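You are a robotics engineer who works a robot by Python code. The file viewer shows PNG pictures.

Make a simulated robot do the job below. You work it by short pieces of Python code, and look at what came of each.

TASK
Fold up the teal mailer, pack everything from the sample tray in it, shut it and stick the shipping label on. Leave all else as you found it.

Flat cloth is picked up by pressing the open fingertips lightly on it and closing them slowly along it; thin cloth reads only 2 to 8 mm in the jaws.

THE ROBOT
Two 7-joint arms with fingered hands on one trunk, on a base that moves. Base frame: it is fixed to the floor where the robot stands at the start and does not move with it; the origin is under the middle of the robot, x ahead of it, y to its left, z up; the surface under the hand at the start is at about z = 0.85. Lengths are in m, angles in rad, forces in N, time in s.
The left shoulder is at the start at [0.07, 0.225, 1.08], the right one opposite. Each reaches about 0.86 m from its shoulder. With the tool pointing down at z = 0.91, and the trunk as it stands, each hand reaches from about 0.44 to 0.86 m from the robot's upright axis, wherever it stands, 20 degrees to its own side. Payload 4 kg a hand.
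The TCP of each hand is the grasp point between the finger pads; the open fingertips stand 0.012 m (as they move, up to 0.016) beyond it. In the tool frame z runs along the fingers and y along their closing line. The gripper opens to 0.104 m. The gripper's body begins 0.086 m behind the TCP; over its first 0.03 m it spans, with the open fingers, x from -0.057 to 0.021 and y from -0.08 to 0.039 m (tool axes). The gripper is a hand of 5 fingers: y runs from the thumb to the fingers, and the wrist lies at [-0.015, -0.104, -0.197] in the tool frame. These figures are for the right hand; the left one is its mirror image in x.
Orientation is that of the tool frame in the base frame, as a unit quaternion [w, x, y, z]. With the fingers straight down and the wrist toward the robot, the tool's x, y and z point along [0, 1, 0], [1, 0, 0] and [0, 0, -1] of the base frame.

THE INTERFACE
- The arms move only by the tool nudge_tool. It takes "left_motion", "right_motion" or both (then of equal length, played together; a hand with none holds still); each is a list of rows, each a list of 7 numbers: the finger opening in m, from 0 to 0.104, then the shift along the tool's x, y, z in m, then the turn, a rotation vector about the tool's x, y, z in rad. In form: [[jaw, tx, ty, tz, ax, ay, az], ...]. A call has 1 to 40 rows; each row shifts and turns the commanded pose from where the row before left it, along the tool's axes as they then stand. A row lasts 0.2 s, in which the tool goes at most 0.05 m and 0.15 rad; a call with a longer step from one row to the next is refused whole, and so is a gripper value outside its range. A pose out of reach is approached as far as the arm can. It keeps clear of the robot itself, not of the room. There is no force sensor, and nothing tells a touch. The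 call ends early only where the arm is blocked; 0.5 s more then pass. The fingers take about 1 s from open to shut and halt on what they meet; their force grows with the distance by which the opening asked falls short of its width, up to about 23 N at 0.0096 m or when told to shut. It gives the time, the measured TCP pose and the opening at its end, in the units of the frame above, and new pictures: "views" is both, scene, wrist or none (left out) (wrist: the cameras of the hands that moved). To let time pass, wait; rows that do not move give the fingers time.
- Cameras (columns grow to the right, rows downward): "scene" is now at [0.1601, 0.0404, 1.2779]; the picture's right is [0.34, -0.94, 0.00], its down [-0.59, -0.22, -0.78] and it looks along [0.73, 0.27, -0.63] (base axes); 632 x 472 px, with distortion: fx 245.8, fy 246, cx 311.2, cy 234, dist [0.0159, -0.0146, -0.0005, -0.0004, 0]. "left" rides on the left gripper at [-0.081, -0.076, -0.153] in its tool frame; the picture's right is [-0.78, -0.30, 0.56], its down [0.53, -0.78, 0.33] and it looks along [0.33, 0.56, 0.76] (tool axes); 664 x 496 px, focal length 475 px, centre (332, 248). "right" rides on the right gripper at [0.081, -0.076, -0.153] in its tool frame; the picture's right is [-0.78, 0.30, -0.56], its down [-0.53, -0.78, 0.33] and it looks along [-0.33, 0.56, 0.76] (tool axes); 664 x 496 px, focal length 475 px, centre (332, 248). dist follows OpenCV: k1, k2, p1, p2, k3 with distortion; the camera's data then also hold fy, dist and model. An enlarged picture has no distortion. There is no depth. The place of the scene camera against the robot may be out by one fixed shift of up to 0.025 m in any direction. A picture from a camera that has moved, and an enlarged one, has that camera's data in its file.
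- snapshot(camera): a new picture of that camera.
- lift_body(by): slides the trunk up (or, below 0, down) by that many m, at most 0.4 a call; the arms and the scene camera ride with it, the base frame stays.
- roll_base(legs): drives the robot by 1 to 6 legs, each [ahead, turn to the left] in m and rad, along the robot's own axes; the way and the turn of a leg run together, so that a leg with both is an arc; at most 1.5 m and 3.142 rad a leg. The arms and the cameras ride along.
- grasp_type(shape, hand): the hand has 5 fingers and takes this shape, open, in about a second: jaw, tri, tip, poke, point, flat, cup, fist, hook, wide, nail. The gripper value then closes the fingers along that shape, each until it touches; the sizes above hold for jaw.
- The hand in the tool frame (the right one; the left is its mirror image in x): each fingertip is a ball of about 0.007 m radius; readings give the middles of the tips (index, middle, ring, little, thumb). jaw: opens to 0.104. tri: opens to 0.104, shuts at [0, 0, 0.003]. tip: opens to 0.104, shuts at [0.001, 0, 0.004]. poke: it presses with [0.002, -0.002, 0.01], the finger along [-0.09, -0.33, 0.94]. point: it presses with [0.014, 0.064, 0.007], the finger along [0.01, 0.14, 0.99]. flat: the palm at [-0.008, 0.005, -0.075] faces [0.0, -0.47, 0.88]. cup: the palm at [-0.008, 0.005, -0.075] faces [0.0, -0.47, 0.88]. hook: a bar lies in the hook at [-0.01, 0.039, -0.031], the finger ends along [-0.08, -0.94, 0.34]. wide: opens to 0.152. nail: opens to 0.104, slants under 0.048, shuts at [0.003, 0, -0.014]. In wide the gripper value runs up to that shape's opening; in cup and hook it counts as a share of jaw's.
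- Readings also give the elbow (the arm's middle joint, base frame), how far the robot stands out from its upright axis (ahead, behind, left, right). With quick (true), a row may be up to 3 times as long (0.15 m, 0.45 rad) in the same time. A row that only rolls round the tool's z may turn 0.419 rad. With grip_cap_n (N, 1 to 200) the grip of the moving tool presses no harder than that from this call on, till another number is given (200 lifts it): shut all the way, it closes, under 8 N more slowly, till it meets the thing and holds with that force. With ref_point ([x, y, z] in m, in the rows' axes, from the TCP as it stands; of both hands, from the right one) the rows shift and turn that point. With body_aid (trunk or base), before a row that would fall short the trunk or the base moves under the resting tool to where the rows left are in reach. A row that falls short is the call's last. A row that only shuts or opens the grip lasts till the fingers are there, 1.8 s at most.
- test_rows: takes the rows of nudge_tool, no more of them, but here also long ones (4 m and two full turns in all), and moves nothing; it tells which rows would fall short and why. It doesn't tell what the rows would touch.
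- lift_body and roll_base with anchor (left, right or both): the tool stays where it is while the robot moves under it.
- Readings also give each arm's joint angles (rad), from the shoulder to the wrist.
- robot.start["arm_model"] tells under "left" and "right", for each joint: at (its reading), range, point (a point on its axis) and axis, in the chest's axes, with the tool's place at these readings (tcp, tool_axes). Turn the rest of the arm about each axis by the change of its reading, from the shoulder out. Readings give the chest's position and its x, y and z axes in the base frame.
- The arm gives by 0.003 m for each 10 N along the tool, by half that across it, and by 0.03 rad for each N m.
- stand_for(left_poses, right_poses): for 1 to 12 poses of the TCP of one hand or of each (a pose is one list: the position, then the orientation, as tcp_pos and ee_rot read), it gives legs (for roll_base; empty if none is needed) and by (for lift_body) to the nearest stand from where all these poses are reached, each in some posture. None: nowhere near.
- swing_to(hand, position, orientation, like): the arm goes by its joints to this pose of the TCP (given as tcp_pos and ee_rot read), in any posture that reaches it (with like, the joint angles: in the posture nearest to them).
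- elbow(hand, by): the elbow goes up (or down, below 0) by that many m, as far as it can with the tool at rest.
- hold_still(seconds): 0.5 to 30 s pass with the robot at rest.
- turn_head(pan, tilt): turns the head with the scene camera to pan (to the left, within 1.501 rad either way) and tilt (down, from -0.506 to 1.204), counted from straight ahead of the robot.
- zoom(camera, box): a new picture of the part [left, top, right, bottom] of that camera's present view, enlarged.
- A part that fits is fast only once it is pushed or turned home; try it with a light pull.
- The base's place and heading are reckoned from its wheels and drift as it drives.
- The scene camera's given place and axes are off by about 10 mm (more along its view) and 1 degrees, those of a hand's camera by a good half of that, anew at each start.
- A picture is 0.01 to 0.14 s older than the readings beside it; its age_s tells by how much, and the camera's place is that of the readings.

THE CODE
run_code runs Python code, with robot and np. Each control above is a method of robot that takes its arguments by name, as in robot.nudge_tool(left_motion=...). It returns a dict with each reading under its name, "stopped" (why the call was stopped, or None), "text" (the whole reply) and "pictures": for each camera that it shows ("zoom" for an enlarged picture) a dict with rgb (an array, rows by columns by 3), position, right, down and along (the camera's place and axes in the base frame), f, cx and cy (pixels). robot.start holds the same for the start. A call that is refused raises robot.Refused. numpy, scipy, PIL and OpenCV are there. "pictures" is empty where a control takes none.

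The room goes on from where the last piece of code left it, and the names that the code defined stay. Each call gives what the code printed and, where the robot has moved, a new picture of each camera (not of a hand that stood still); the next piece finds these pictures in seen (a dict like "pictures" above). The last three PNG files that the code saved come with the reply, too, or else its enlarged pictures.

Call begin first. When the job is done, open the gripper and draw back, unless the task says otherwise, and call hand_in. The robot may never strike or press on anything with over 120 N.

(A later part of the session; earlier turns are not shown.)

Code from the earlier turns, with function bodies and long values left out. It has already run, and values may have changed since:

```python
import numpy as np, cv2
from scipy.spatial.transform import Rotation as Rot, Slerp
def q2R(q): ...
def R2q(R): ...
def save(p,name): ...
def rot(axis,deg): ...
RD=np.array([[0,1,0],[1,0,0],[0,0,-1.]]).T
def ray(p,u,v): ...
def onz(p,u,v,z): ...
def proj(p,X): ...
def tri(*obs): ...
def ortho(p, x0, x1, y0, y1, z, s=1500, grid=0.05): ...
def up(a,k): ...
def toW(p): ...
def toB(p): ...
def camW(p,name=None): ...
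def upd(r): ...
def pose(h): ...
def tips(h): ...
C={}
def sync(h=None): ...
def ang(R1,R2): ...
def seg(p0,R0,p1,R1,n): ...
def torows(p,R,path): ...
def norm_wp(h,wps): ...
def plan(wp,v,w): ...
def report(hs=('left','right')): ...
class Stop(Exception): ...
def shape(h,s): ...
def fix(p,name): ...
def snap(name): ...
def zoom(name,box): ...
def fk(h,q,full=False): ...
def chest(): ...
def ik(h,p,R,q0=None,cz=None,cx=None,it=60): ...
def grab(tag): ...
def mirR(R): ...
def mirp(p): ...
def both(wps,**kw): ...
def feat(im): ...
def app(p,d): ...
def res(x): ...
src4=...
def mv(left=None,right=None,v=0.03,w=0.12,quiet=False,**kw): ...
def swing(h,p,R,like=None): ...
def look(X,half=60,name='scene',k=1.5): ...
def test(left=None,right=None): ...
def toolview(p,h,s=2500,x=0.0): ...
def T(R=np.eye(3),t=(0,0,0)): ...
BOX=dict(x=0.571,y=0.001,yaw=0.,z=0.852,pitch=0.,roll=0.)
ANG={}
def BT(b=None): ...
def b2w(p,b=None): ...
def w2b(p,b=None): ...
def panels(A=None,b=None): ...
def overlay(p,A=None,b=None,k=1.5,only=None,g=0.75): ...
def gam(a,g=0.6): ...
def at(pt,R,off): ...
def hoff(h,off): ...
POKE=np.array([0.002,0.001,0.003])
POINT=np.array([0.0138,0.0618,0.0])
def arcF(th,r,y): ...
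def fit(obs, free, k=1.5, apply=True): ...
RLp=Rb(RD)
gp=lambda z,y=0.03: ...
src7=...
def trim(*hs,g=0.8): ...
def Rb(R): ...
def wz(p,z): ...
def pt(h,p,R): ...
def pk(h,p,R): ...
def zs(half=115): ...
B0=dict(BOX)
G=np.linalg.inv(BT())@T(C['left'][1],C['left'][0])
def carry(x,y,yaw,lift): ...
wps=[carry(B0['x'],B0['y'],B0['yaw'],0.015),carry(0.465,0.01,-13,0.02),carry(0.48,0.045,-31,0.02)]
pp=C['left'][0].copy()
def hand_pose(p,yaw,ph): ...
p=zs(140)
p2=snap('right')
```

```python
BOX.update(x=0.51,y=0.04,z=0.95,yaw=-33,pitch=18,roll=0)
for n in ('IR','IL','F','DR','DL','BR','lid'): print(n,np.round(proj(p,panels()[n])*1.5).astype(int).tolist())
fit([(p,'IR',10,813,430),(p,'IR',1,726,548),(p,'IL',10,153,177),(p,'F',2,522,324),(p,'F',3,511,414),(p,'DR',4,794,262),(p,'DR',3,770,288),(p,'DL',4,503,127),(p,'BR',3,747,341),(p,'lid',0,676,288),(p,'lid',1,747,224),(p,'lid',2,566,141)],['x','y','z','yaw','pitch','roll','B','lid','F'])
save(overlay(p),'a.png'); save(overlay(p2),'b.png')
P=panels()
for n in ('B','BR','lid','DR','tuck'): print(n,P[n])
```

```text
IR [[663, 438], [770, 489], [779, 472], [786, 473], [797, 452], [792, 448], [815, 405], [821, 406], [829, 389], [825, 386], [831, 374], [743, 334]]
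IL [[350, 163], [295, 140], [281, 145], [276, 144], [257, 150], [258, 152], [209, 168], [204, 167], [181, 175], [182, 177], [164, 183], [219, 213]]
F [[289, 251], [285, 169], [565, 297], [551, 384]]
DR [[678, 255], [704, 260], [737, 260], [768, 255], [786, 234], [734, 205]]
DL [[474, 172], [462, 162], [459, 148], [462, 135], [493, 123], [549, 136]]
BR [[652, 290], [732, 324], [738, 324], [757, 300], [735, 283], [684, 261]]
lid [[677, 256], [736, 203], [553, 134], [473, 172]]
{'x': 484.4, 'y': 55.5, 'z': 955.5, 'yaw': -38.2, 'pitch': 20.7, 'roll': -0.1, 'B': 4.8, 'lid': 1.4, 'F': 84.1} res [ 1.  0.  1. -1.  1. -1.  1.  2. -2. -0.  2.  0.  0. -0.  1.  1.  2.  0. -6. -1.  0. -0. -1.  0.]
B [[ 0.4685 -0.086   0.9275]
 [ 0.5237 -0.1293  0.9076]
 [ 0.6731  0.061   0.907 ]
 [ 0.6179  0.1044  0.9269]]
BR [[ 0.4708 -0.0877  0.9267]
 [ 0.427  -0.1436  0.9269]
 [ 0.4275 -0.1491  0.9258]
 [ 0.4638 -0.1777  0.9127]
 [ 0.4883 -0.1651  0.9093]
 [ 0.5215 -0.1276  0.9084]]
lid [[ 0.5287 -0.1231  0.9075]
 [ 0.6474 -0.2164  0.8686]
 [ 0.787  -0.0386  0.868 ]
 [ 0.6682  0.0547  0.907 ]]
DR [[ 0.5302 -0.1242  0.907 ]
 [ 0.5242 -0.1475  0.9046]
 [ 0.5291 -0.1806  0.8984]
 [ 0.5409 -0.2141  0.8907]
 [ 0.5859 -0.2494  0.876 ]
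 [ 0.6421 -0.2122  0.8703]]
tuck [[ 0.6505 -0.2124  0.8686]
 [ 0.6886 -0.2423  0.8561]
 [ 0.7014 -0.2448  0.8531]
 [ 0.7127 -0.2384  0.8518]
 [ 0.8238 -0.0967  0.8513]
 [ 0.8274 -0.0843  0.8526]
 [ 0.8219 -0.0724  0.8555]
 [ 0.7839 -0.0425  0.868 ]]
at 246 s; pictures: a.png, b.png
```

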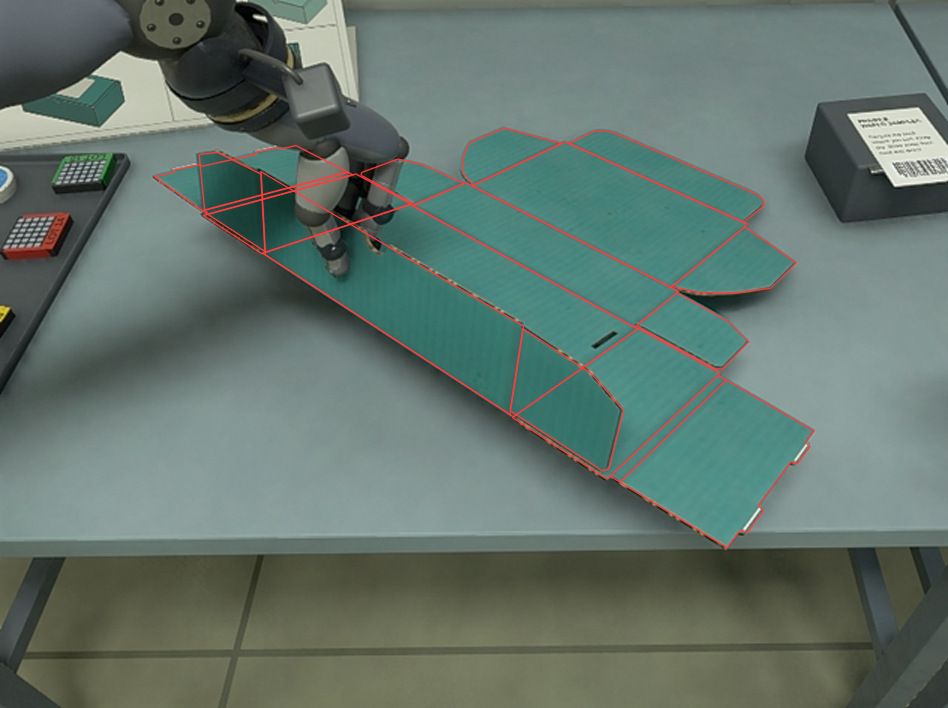

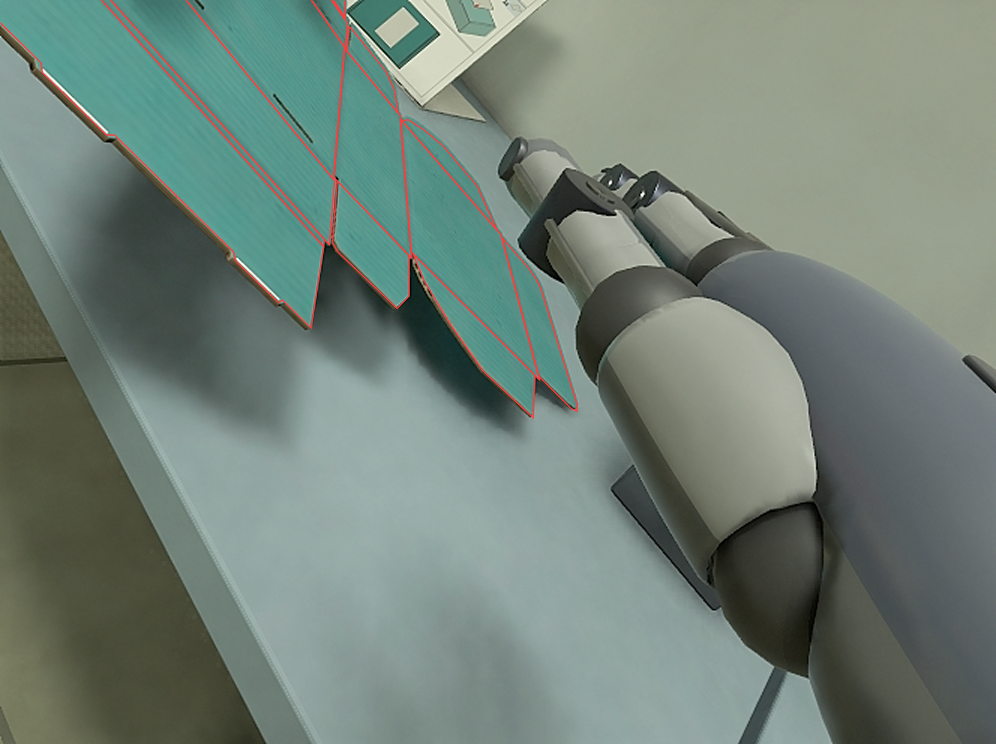

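```python
BF=dict(x=0.485,y=0.055,yaw=-38.,z=0.852)
MID=np.array([-0.0115,0.106,-0.0183]); FTH=np.array([0.041,0.0576,-0.0469])
Rf=rot('z',-38+98)@rot('y',-17)@RD
def fl(x,y,z,R=None): R=Rf if R is None else R; return (at(b2w([x,y,z],BF),R,MID),R)
wps=[fl(0.18,-0.27,0.10),fl(0.18,-0.26,0.016),fl(0.18,-0.12,0.014),fl(0.18,-0.04,0.014)]
print(test(right=wps))
mv(right=wps[:2]); trim('right'); print(tips('right'))
mv(right=wps[2:3],v=0.015)
save(up(gam(zs(150)['rgb'],.75),1.5),'a.png')
```

```text
['every row is in reach']
right tcp [ 0.4059 -0.3365  0.8217] err mm [-2.9  1.6  2.2] rot err 0.4 open 0.0001 q [ 0.27  1.   -0.48  1.41 -1.15  0.92  1.77]
right tcp [ 0.4078 -0.3371  0.8195] err mm [-1.  1. -0.] rot err 0.4 open 0.0001 q [ 0.28  0.99 -0.48  1.39 -1.15  0.93  1.77]
[[ 0.4404 -0.2581  0.8714]
 [ 0.4642 -0.2592  0.869 ]
 [ 0.4788 -0.2781  0.8715]
 [ 0.4861 -0.3107  0.8767]
 [ 0.3923 -0.2815  0.8813]]
right tcp [ 0.4934 -0.229   0.8191] err mm [-1.6 -1.3  1.6] rot err 0.4 open 0.0001 q [ 0.58  0.72 -0.67  1.26 -1.42  0.89  1.99]
at 251 s; pictures: scene, right, a.png
```

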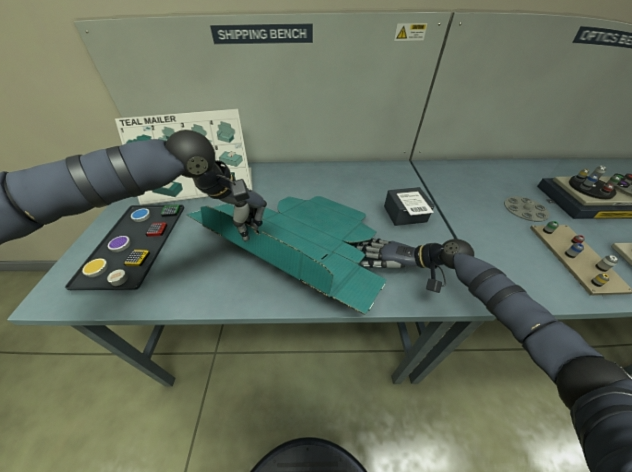

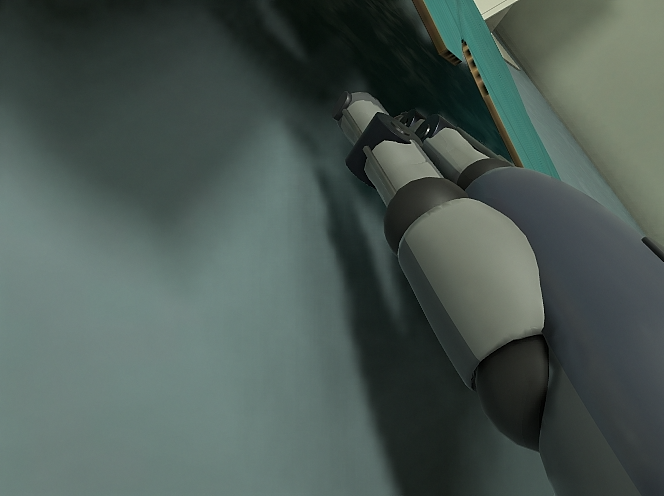

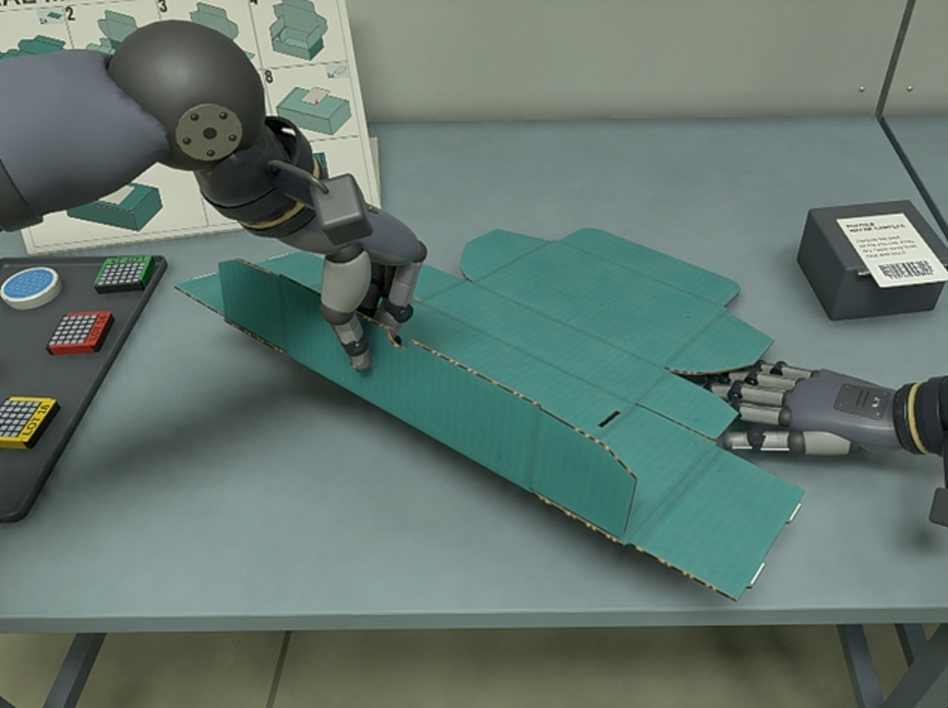

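```python
pp=C['left'][0].copy()
mv(left=[hand_pose(pp+[0.035,-0.025,0.07],-42,22)],v=0.012,w=0.05)
mv(right=[fl(0.175,-0.04,0.014)],v=0.012)
p=zs(150);save(up(gam(p['rgb'],.75),1.5),'a.png')
```

```text
left tcp [0.4899 0.0917 1.0933] err mm [-1.4 -0.6 -0.8] rot err 0.4 open 0.0000 q [ 1.71  0.44 -1.54  1.34  1.62 -1.44  0.17]
right tcp [ 0.5398 -0.1618  0.8181] err mm [-0.5 -0.1  0.6] rot err 0.4 open 0.0001 q [ 0.72  0.54 -0.76  1.1  -1.51  0.86  2.04]
at 255 s; pictures: scene, right, left, a.png
```

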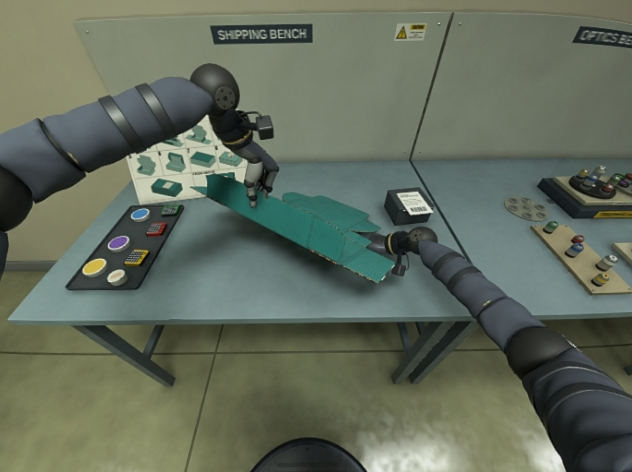

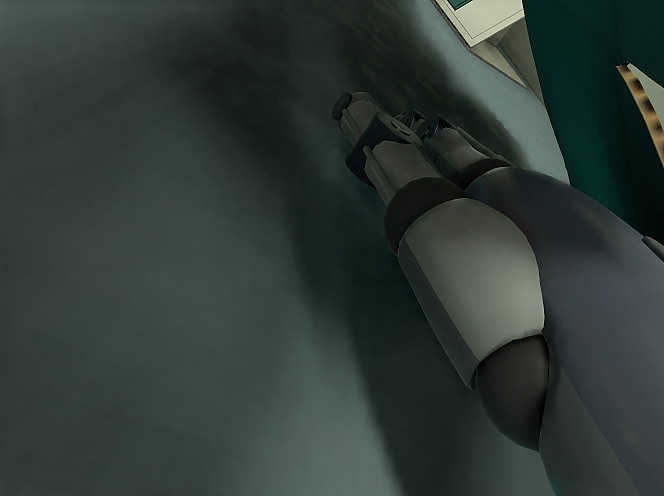

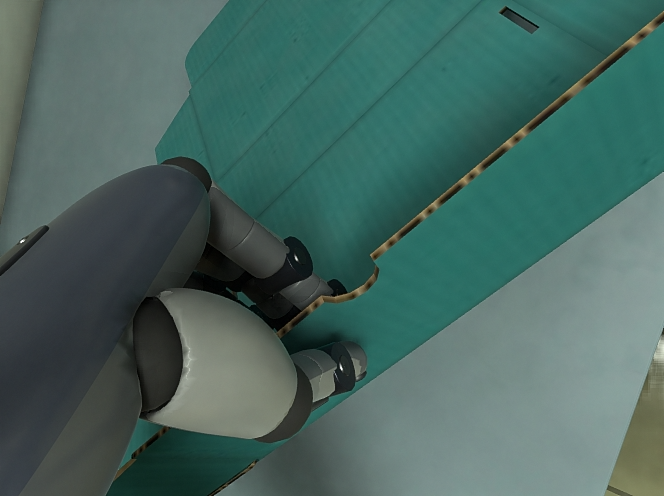

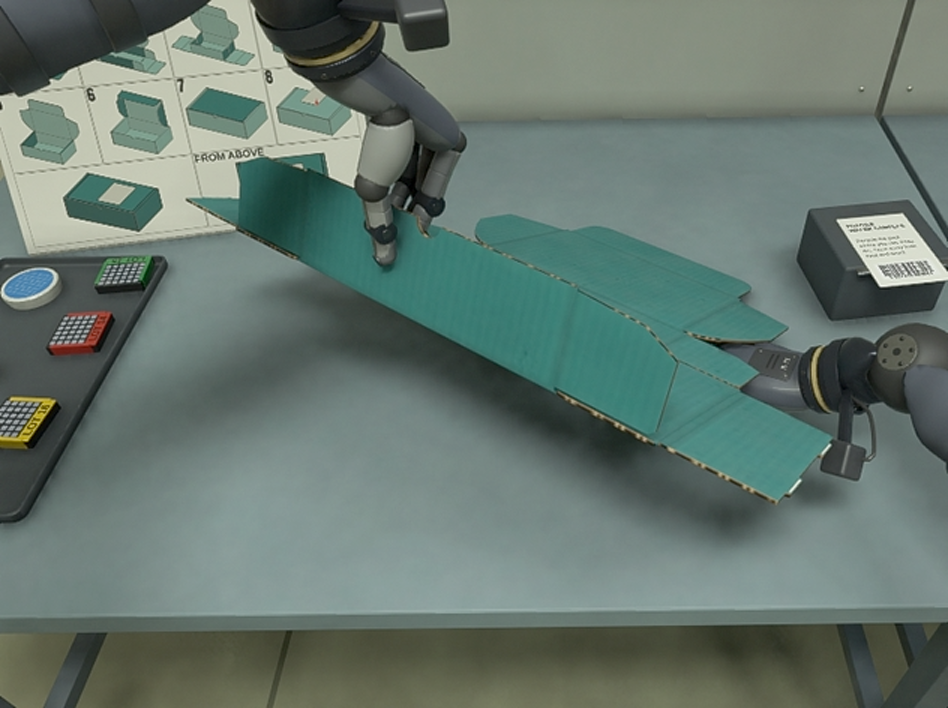

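```python
pe=b2w([-0.092,0.03,0.044],BF); print(pe)
mv(left=[hand_pose(pe+[0.02,-0.015,0.10],-42,8),hand_pose(pe+[0.003,-0.002,0.02],-41,-5),hand_pose(pe,-40,-9)],v=0.012,w=0.05)
p=zs(150);save(up(gam(p['rgb'],.75),1.5),'a.png')
```

```text
[0.431  0.1353 0.896 ]
left tcp [0.4309 0.1348 0.8968] err mm [-0.1 -0.5  0.8] rot err 0.6 open 0.0000 q [ 1.17  0.94 -1.58  1.93  0.79 -0.61  0.59]
at 259 s; pictures: scene, left, a.png
```

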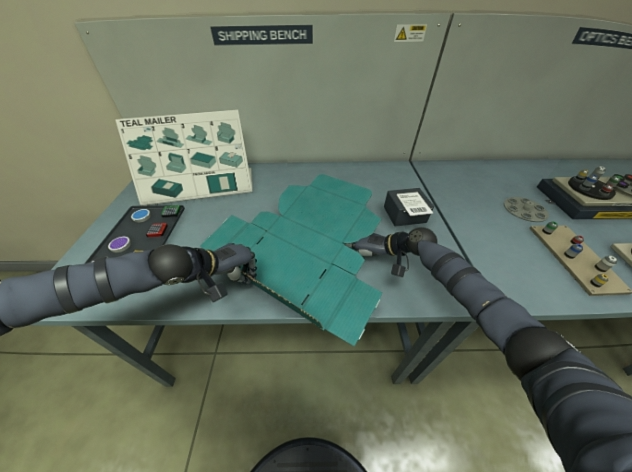

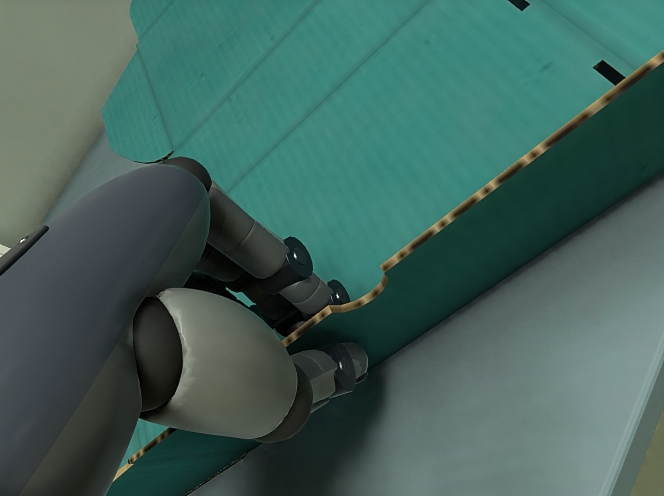

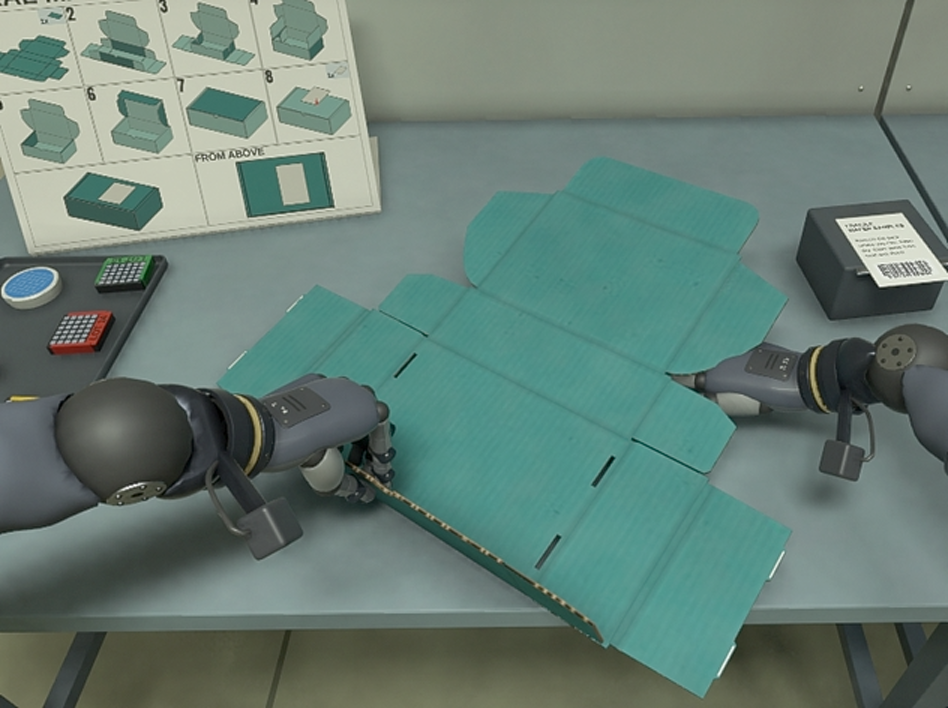

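```python
mv(left=[(None,None,0.035)],grip_cap_n=200)
mv(left=[(C['left'][0]+[0,0,0.08],None)],v=0.02)
p=zs(150);save(up(gam(p['rgb'],.75),1.5),'a.png')
```

```text
left tcp [0.4319 0.1351 0.8957] err mm [ 0.9 -0.2 -0.3] rot err 0.4 open 0.0357 q [ 1.17  0.94 -1.58  1.93  0.8  -0.61  0.58]
left tcp [0.4287 0.1321 0.9779] err mm [-2.2 -3.1  1.9] rot err 0.4 open 0.0360 q [ 1.36  0.99 -1.56  2.03  1.01 -0.74  0.54]
at 262 s; pictures: scene, left, a.png
```

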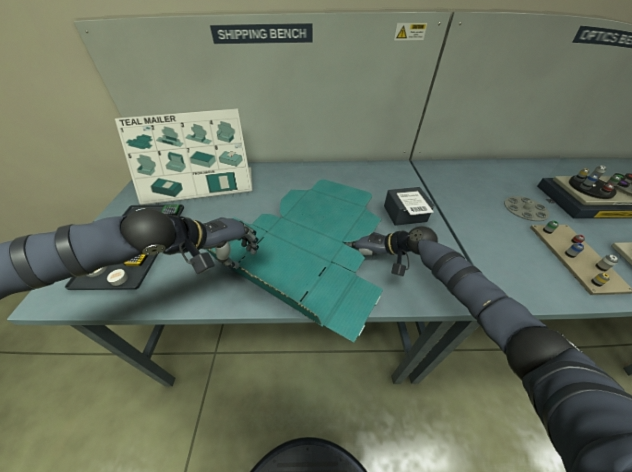

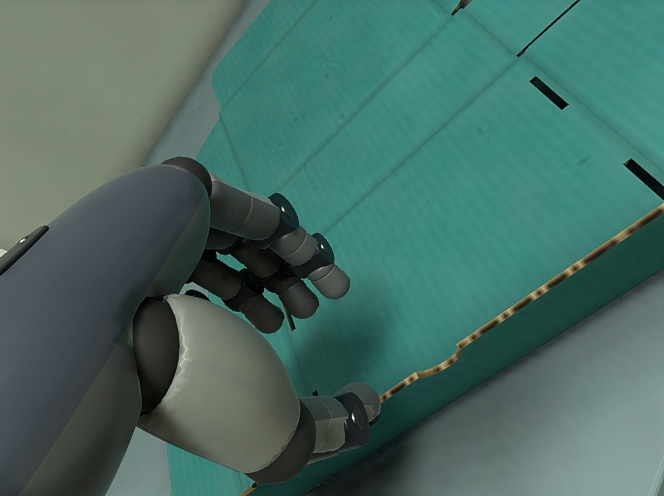

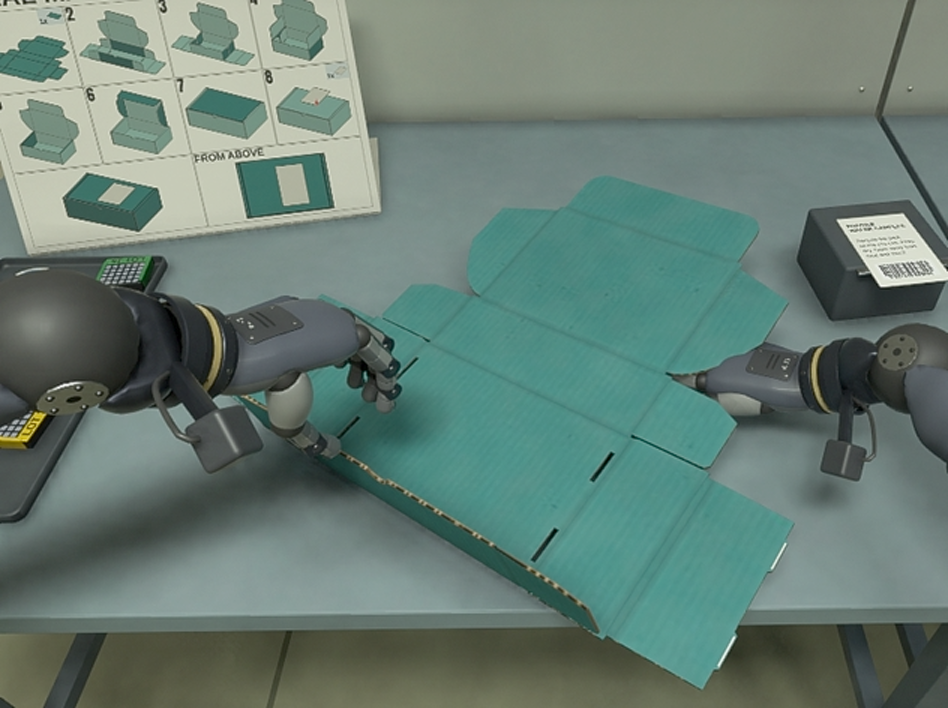

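```python
BOX.update(x=0.485,y=0.055,z=0.87,yaw=-38,pitch=-10,roll=0)
fit([(p,'IR',10,795,523),(p,'IR',1,703,688),(p,'IL',1,321,295),(p,'DR',4,788,301),(p,'DL',4,500,208),(p,'BR',3,736,424),(p,'lid',0,666,373),(p,'lid',1,741,263),(p,'lid',2,567,205),(p,'base',1,631,436),(p,'base',2,431,340)],['x','y','z','yaw','pitch','roll','B','lid'])
BOX.update(z=0.852,pitch=0,roll=0)
RL=Rb(rot('z',-30)@RD)
hp=b2w([-0.012,-0.025,0])
print(test(left=[(wz(hp,0.99),RL),(wz(hp,0.858),RL)]))
mv(left=[(wz(hp,0.99),RL,0.07),(wz(hp,0.91),RL)]); trim('left')
mv(left=[(wz(hp,0.858),RL)],v=0.005)
ANG.update(B=30,lid=0)
p=zs(150);save(overlay(p),'a.png')
```

```text
{'x': 480.6, 'y': 61.9, 'z': 879.0, 'yaw': -35.9, 'pitch': -7.0, 'roll': -4.4, 'B': 2.5, 'lid': 0.5} res [-1. -2. -0. -0.  3.  1.  1.  2.  3. -2.  2. -1. -2.  0.  1.  1. -6. -0.  2.  1. -4. -1.]
['every row is in reach']
left tcp [0.4529 0.0485 0.9099] err mm [-3.2 -0.2 -0.1] rot err 0.4 open 0.0684 q [ 1.36  0.61 -1.64  1.61  1.5  -0.74 -0.2 ]
left tcp [0.4564 0.048  0.9099] err mm [ 0.2 -0.7 -0.1] rot err 0.1 open 0.0684 q [ 1.36  0.6  -1.64  1.58  1.52 -0.75 -0.22]
left tcp [0.4606 0.0463 0.8653] err mm [ 4.5 -2.4  7.3] rot err 1.5 open 0.0690 q [ 1.26  0.57 -1.65  1.51  1.49 -0.66 -0.27]
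at 267 s; pictures: scene, left, a.png
```

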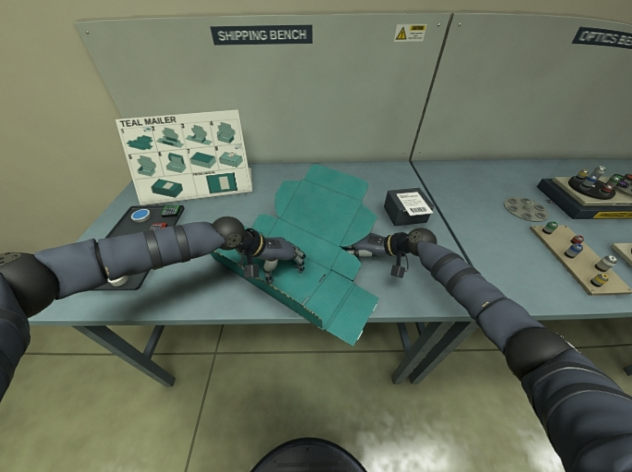

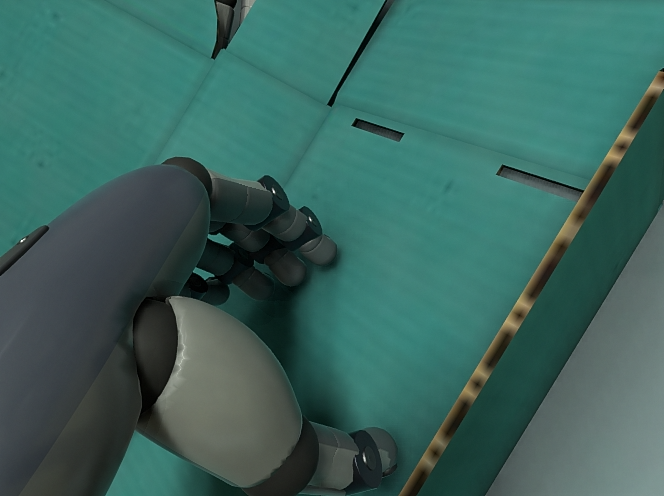

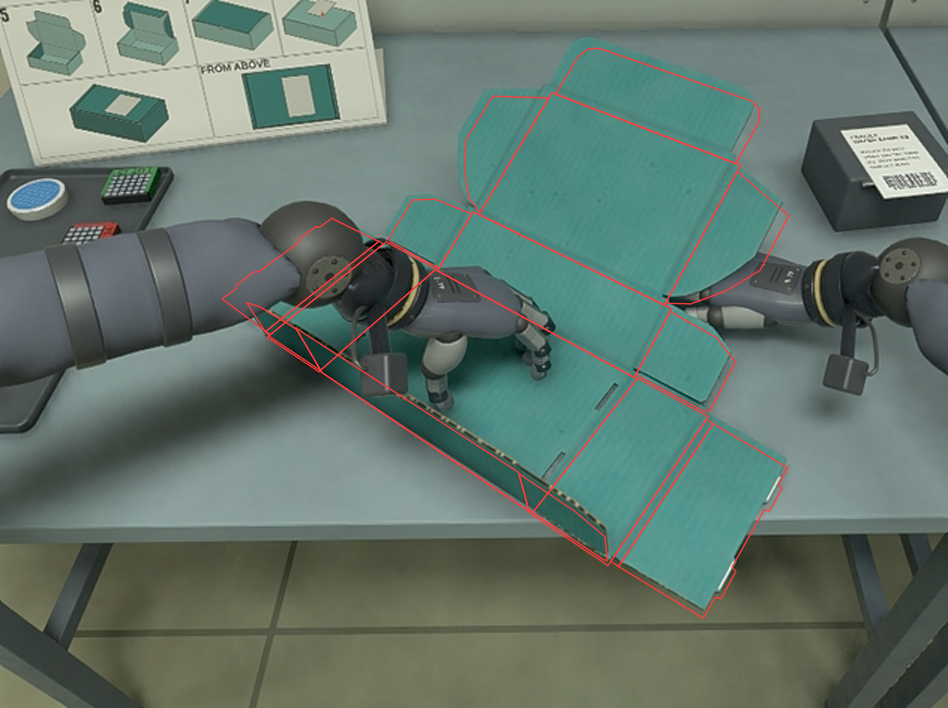

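```python
BOX.update(x=0.4825,y=0.0635,yaw=-35.4)
print([w2b(t) for t in tips('right')])
def arcB(th,r,y):
    t=np.radians(th); return b2w([0.08+r*np.cos(t)+0.009*np.sin(t),y,r*np.sin(t)-0.009*np.cos(t)])
Rf2=Rb(rot('z',102)@rot('y',-15)@RD)
def th_(p,R): return (at(p,R,FTH),R)
wps=[th_(arcB(45,0.066,-0.10),Rf),th_(arcB(60,0.064,-0.095),Rf2),th_(arcB(75,0.06,-0.09),Rf2),th_(arcB(88,0.058,-0.09),Rf2)]
print(test(right=wps))
mv(right=wps,v=0.006,w=0.03)
ANG.update(B=90)
p=zs(150);save(overlay(p),'a.png'); report()
```

```text
[array([ 0.1553, -0.0678,  0.016 ]), array([ 0.1766, -0.0554,  0.013 ]), array([ 0.1994, -0.0623,  0.0157]), array([ 0.2243, -0.0846,  0.0213]), array([ 0.1314, -0.1154,  0.0229])]
['every row is in reach']
right tcp [ 0.5267 -0.121   0.8533] err mm [ 1.8 -2.2  3.9] rot err 0.7 open 0.0962 q [ 0.78  0.52 -0.82  1.19 -1.55  0.93  2.14]
left tcp [0.4609 0.0468 0.8647] err mm [ 4.7 -1.9  6.7] rot err 0.5 open 0.0673 q [ 1.27  0.57 -1.66  1.5   1.5  -0.67 -0.28]
right tcp [ 0.5267 -0.121   0.8533] err mm [ 1.8 -2.2  3.9] rot err 0.7 open 0.0962 q [ 0.78  0.52 -0.82  1.19 -1.55  0.93  2.14]
at 271 s; pictures: scene, right, a.png
```

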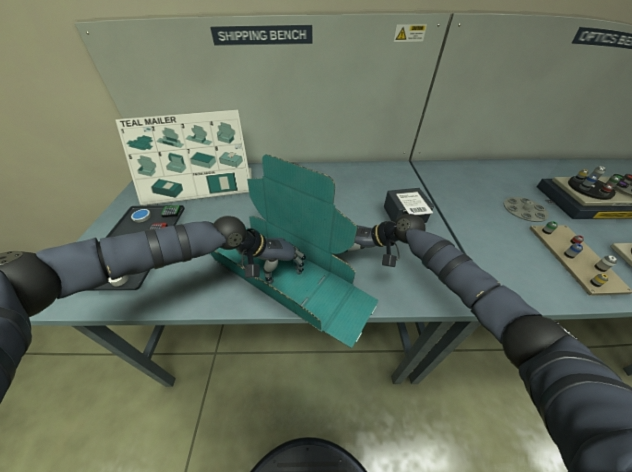

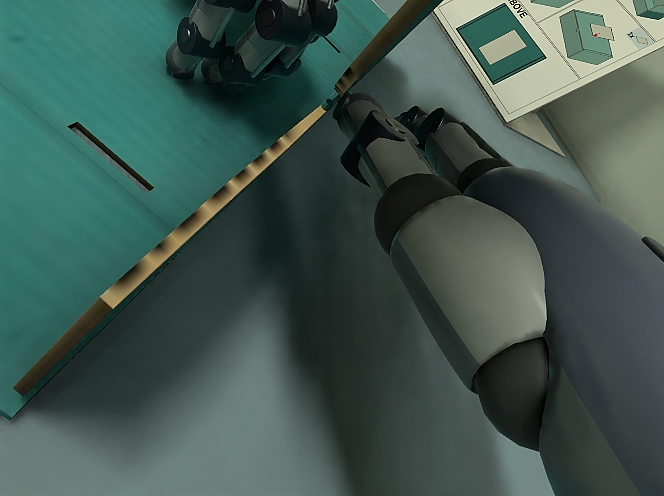

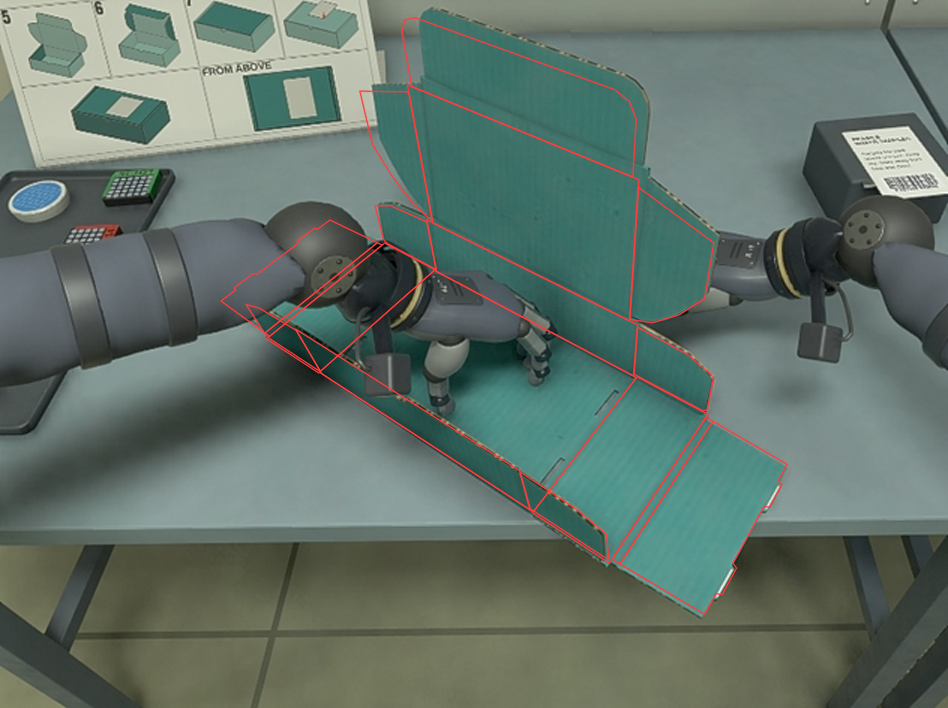

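```python
mv(right=[th_(arcB(106,0.056,-0.09),Rf2)],v=0.006)
ANG.update(B=104); p=zs(150);save(overlay(p),'a.png')
mv(right=[th_(arcB(a,0.058,-0.09),Rf2) for a in (85,65,48)],v=0.01)
ANG.update(B=60); p=zs(150);save(overlay(p),'b.png')
```

```text
right tcp [ 0.5133 -0.1093  0.8529] err mm [ 2.9 -0.8  4.8] rot err 0.9 open 0.0962 q [ 0.76  0.54 -0.83  1.26 -1.58  0.9   2.2 ]
right tcp [ 0.5533 -0.1402  0.8286] err mm [ 0.3 -1.4 -0.3] rot err 0.3 open 0.0962 q [ 0.83  0.44 -0.8   0.94 -1.48  0.97  1.94]
at 274 s; pictures: scene, right, a.png, b.png
```

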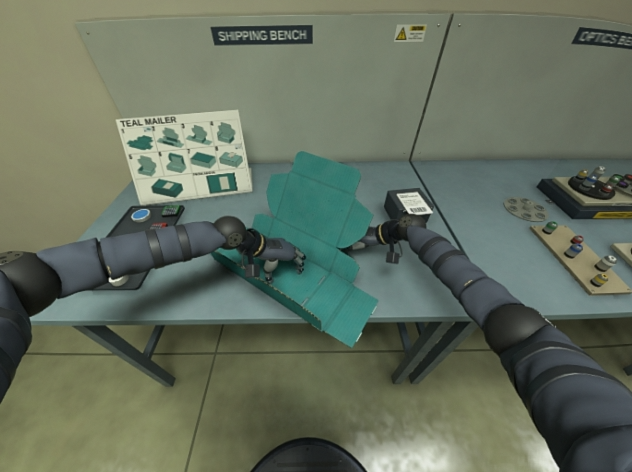

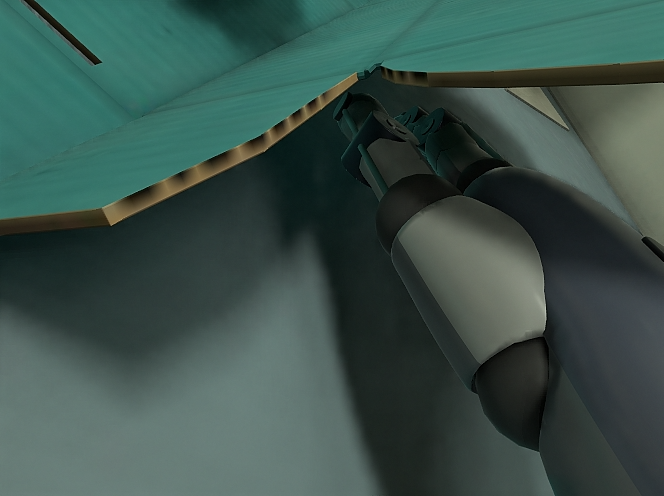

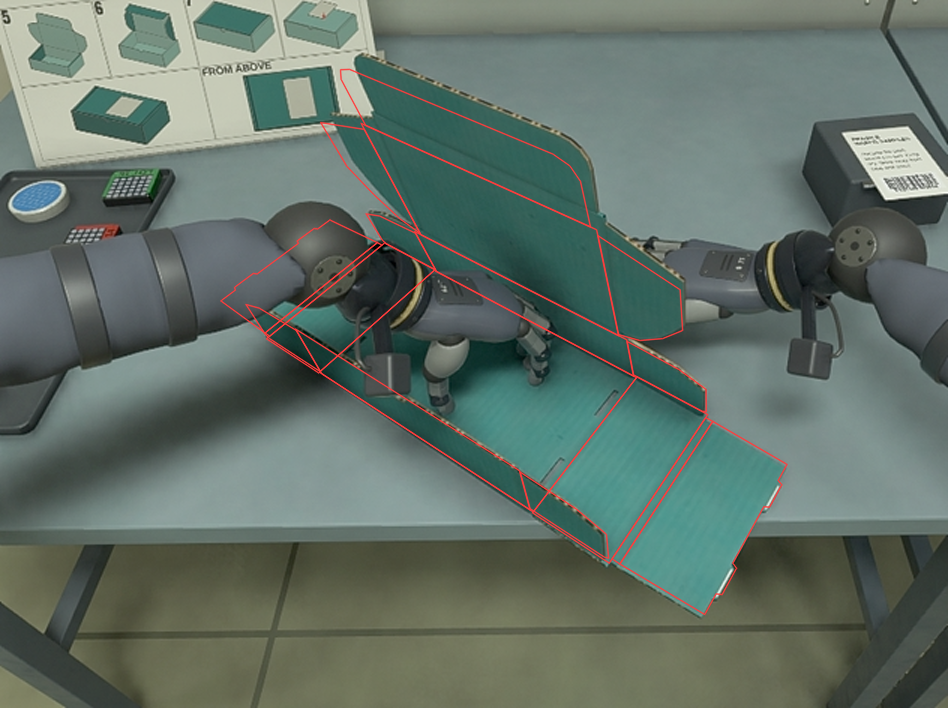

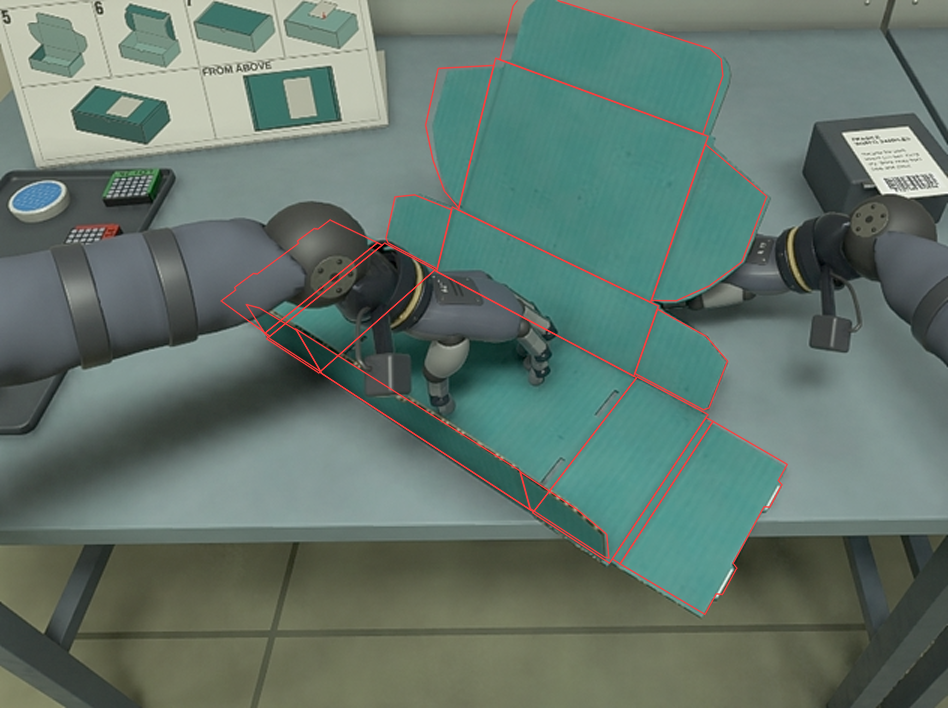

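```python
Rs=Rb(rot('y',-20)@RD)
mv(left=[(wz(C['left'][0],0.90),None),(wz(C['left'][0],0.97)+[-0.02,0.01,0],None),(b2w([-0.19,-0.05,0.13]),Rs)],v=0.025)
shape('left','point')
wps=[pt('left',b2w([-0.115,-0.08,0.10]),Rs),pt('left',b2w([-0.105,-0.08,0.02]),Rs)]
print(test(left=wps))
mv(left=wps); trim('left')
p=zs(150);save(overlay(p),'a.png'); save(overlay(snap('left')),'b.png')
```

```text
EXTRA {'left hand out of reach, approached as far as the arm can': 'row 12 (row 12: joint 4 at its end (1 is at the shoulder); short by 0.01 m and 0.035 rad)'}
left tcp [0.3111 0.1258 0.9814] err mm [12.4 -7.  -0.6] rot err 2.3 open 0.0695 q [ 1.1   1.22 -1.5   2.52  0.39 -0.79  1.01]
['every row is in reach']
left tcp [0.3174 0.1018 0.851 ] err mm [ 6.2 -2.2  0.1] rot err 2.3 open 0.0000 q [ 0.76  1.01 -1.54  2.22 -0.1  -0.69  1.18]
left tcp [0.314  0.1035 0.8509] err mm [ 2.8 -0.6  0. ] rot err 1.2 open 0.0000 q [ 0.75  1.02 -1.55  2.24 -0.14 -0.71  1.22]
at 282 s; pictures: scene, left, a.png, b.png
```

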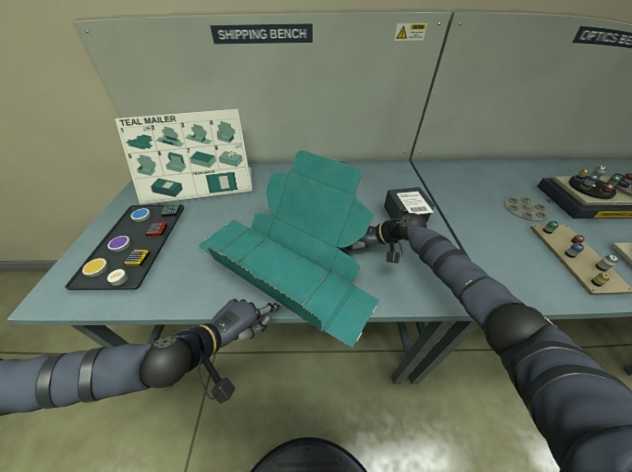

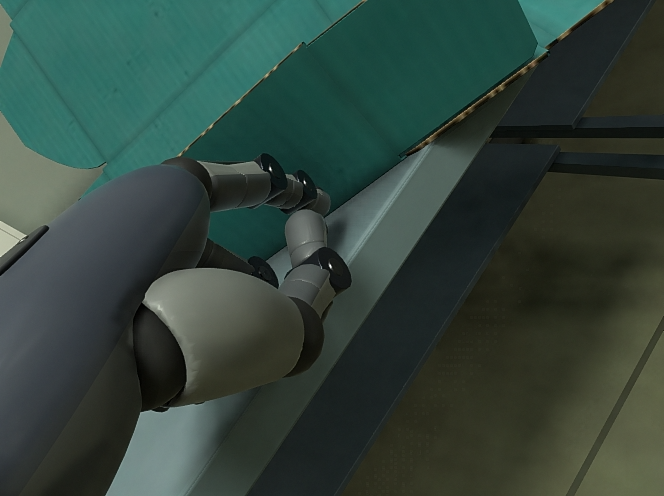

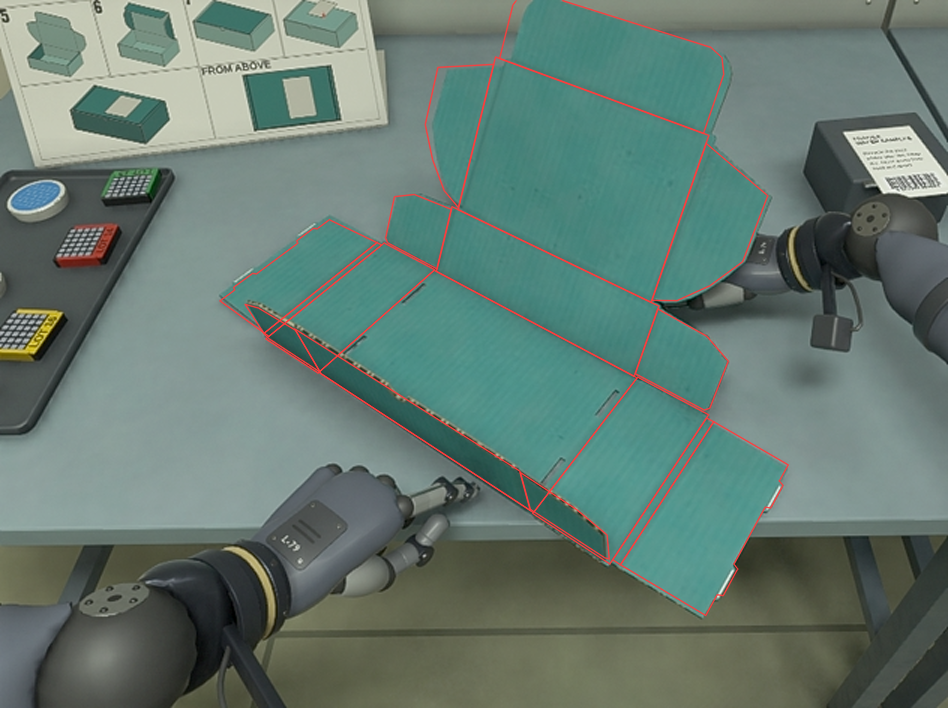

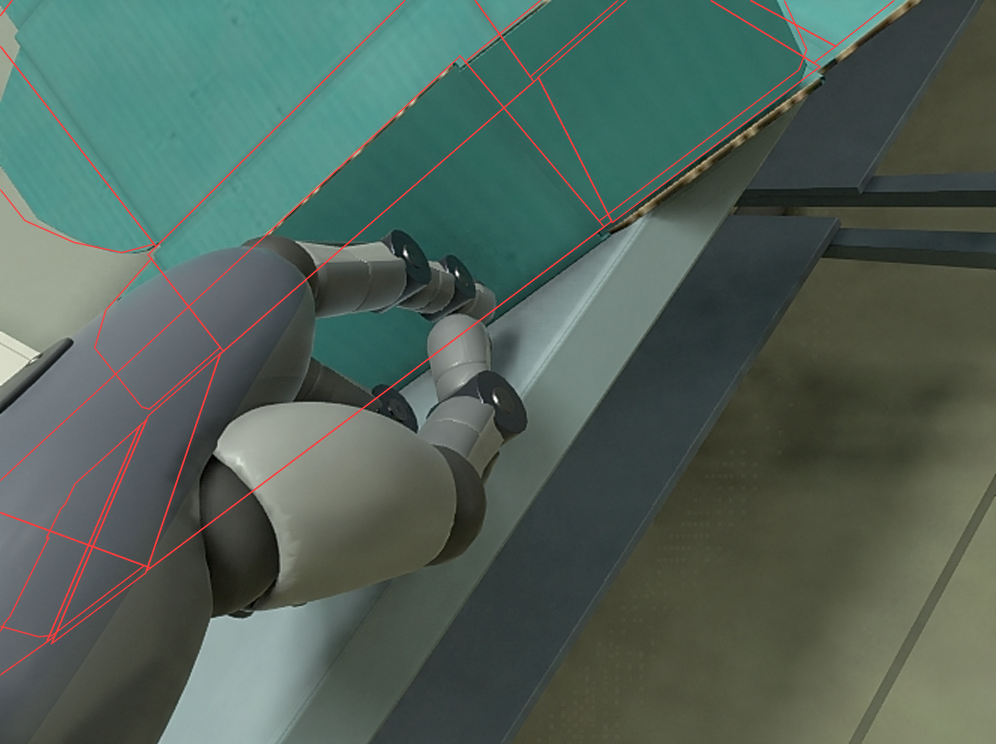

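```python
src4=src4.replace("any('short' in k for k in extra)","any(('short' in k or 'reach' in k) for k in extra)"); exec(src4); open('h3.py','w').write(src4)
trim('left')
mv(left=[pt('left',b2w([-0.090,-0.08,0.011]),Rs)],v=0.006)
mv(right=[th_(arcB(a,r,-0.085),Rf2) for a,r in ((60,0.056),(75,0.055),(90,0.054),(110,0.053))],v=0.006)
ANG.update(B=106); p=zs(150);save(overlay(p),'a.png')
```

```text
left tcp [0.3122 0.1034 0.8501] err mm [ 0.9 -0.6 -0.8] rot err 0.3 open 0.0000 q [ 0.72  1.02 -1.54  2.24 -0.18 -0.71  1.24]
left tcp [0.3241 0.0964 0.8419] err mm [0.6 1.  0. ] rot err 0.3 open 0.0960 q [ 0.73  0.98 -1.53  2.19 -0.16 -0.7   1.24]
right tcp [ 0.5119 -0.1051  0.8451] err mm [ 1.  -2.4  0.4] rot err 0.6 open 0.0962 q [ 0.76  0.53 -0.85  1.26 -1.59  0.89  2.21]
at 286 s; pictures: scene, right, left, a.png
```

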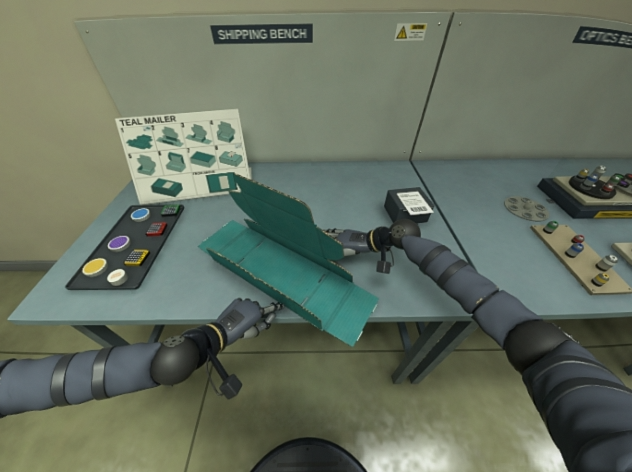

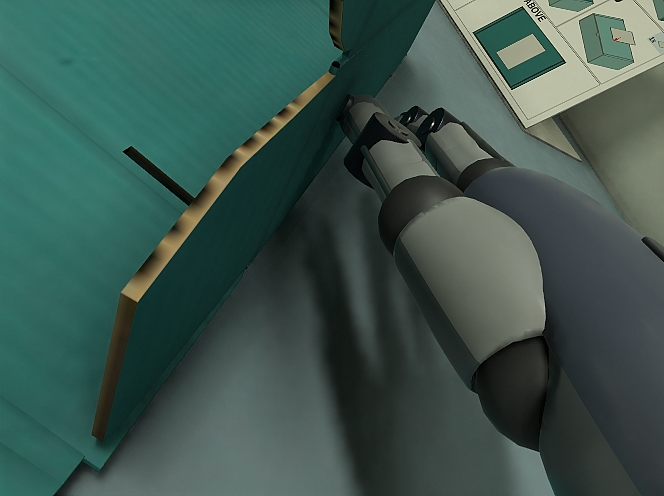

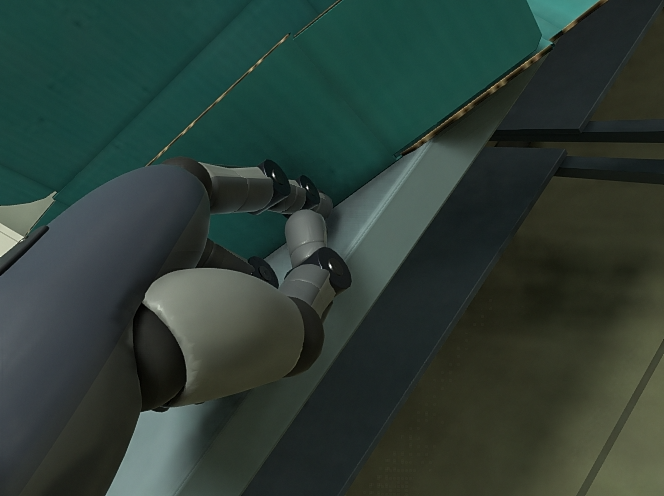

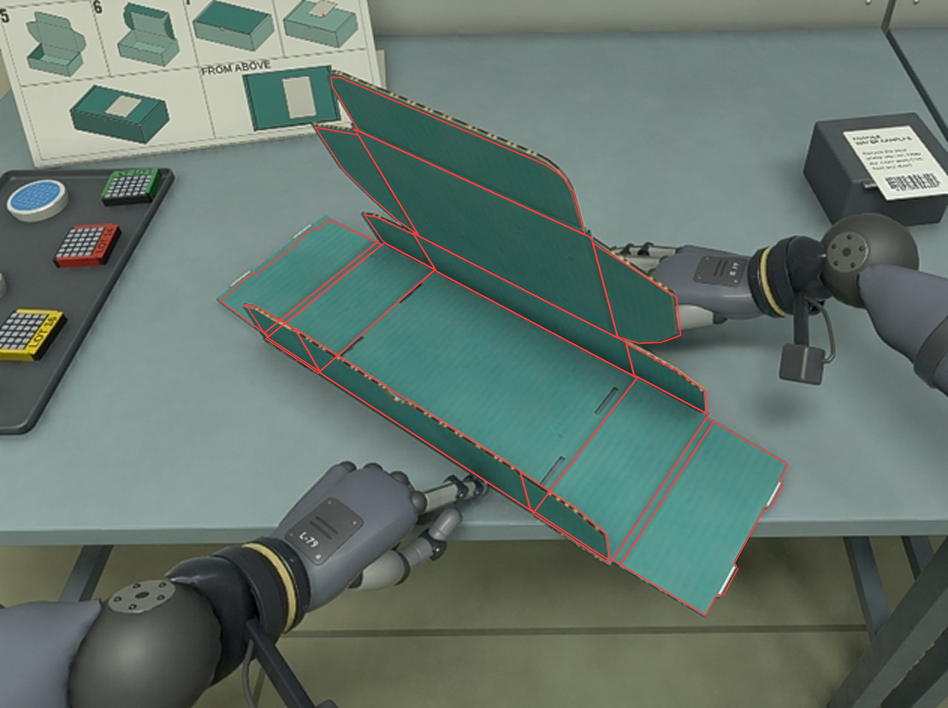

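```python
mv(right=[th_(arcB(a,r,-0.085),Rf2) for a,r in ((124,0.053),(137,0.053))],v=0.006)
ANG.update(B=133); p=zs(150);save(overlay(p),'a.png')
mv(right=[th_(arcB(a,r,-0.085),Rf2) for a,r in ((120,0.053),(100,0.054),(72,0.055))],v=0.008)
ANG.update(B=88); p=zs(150);save(overlay(p),'b.png')
```

```text
right tcp [ 0.494  -0.0895  0.8365] err mm [ 1.8 -0.1  2. ] rot err 0.8 open 0.0962 q [ 0.71  0.53 -0.84  1.32 -1.64  0.86  2.26]
right tcp [ 0.5397 -0.1232  0.8415] err mm [ 0.1 -0.1  0.2] rot err 0.4 open 0.0962 q [ 0.81  0.48 -0.8   1.08 -1.54  0.95  2.06]
at 291 s; pictures: scene, right, a.png, b.png
```

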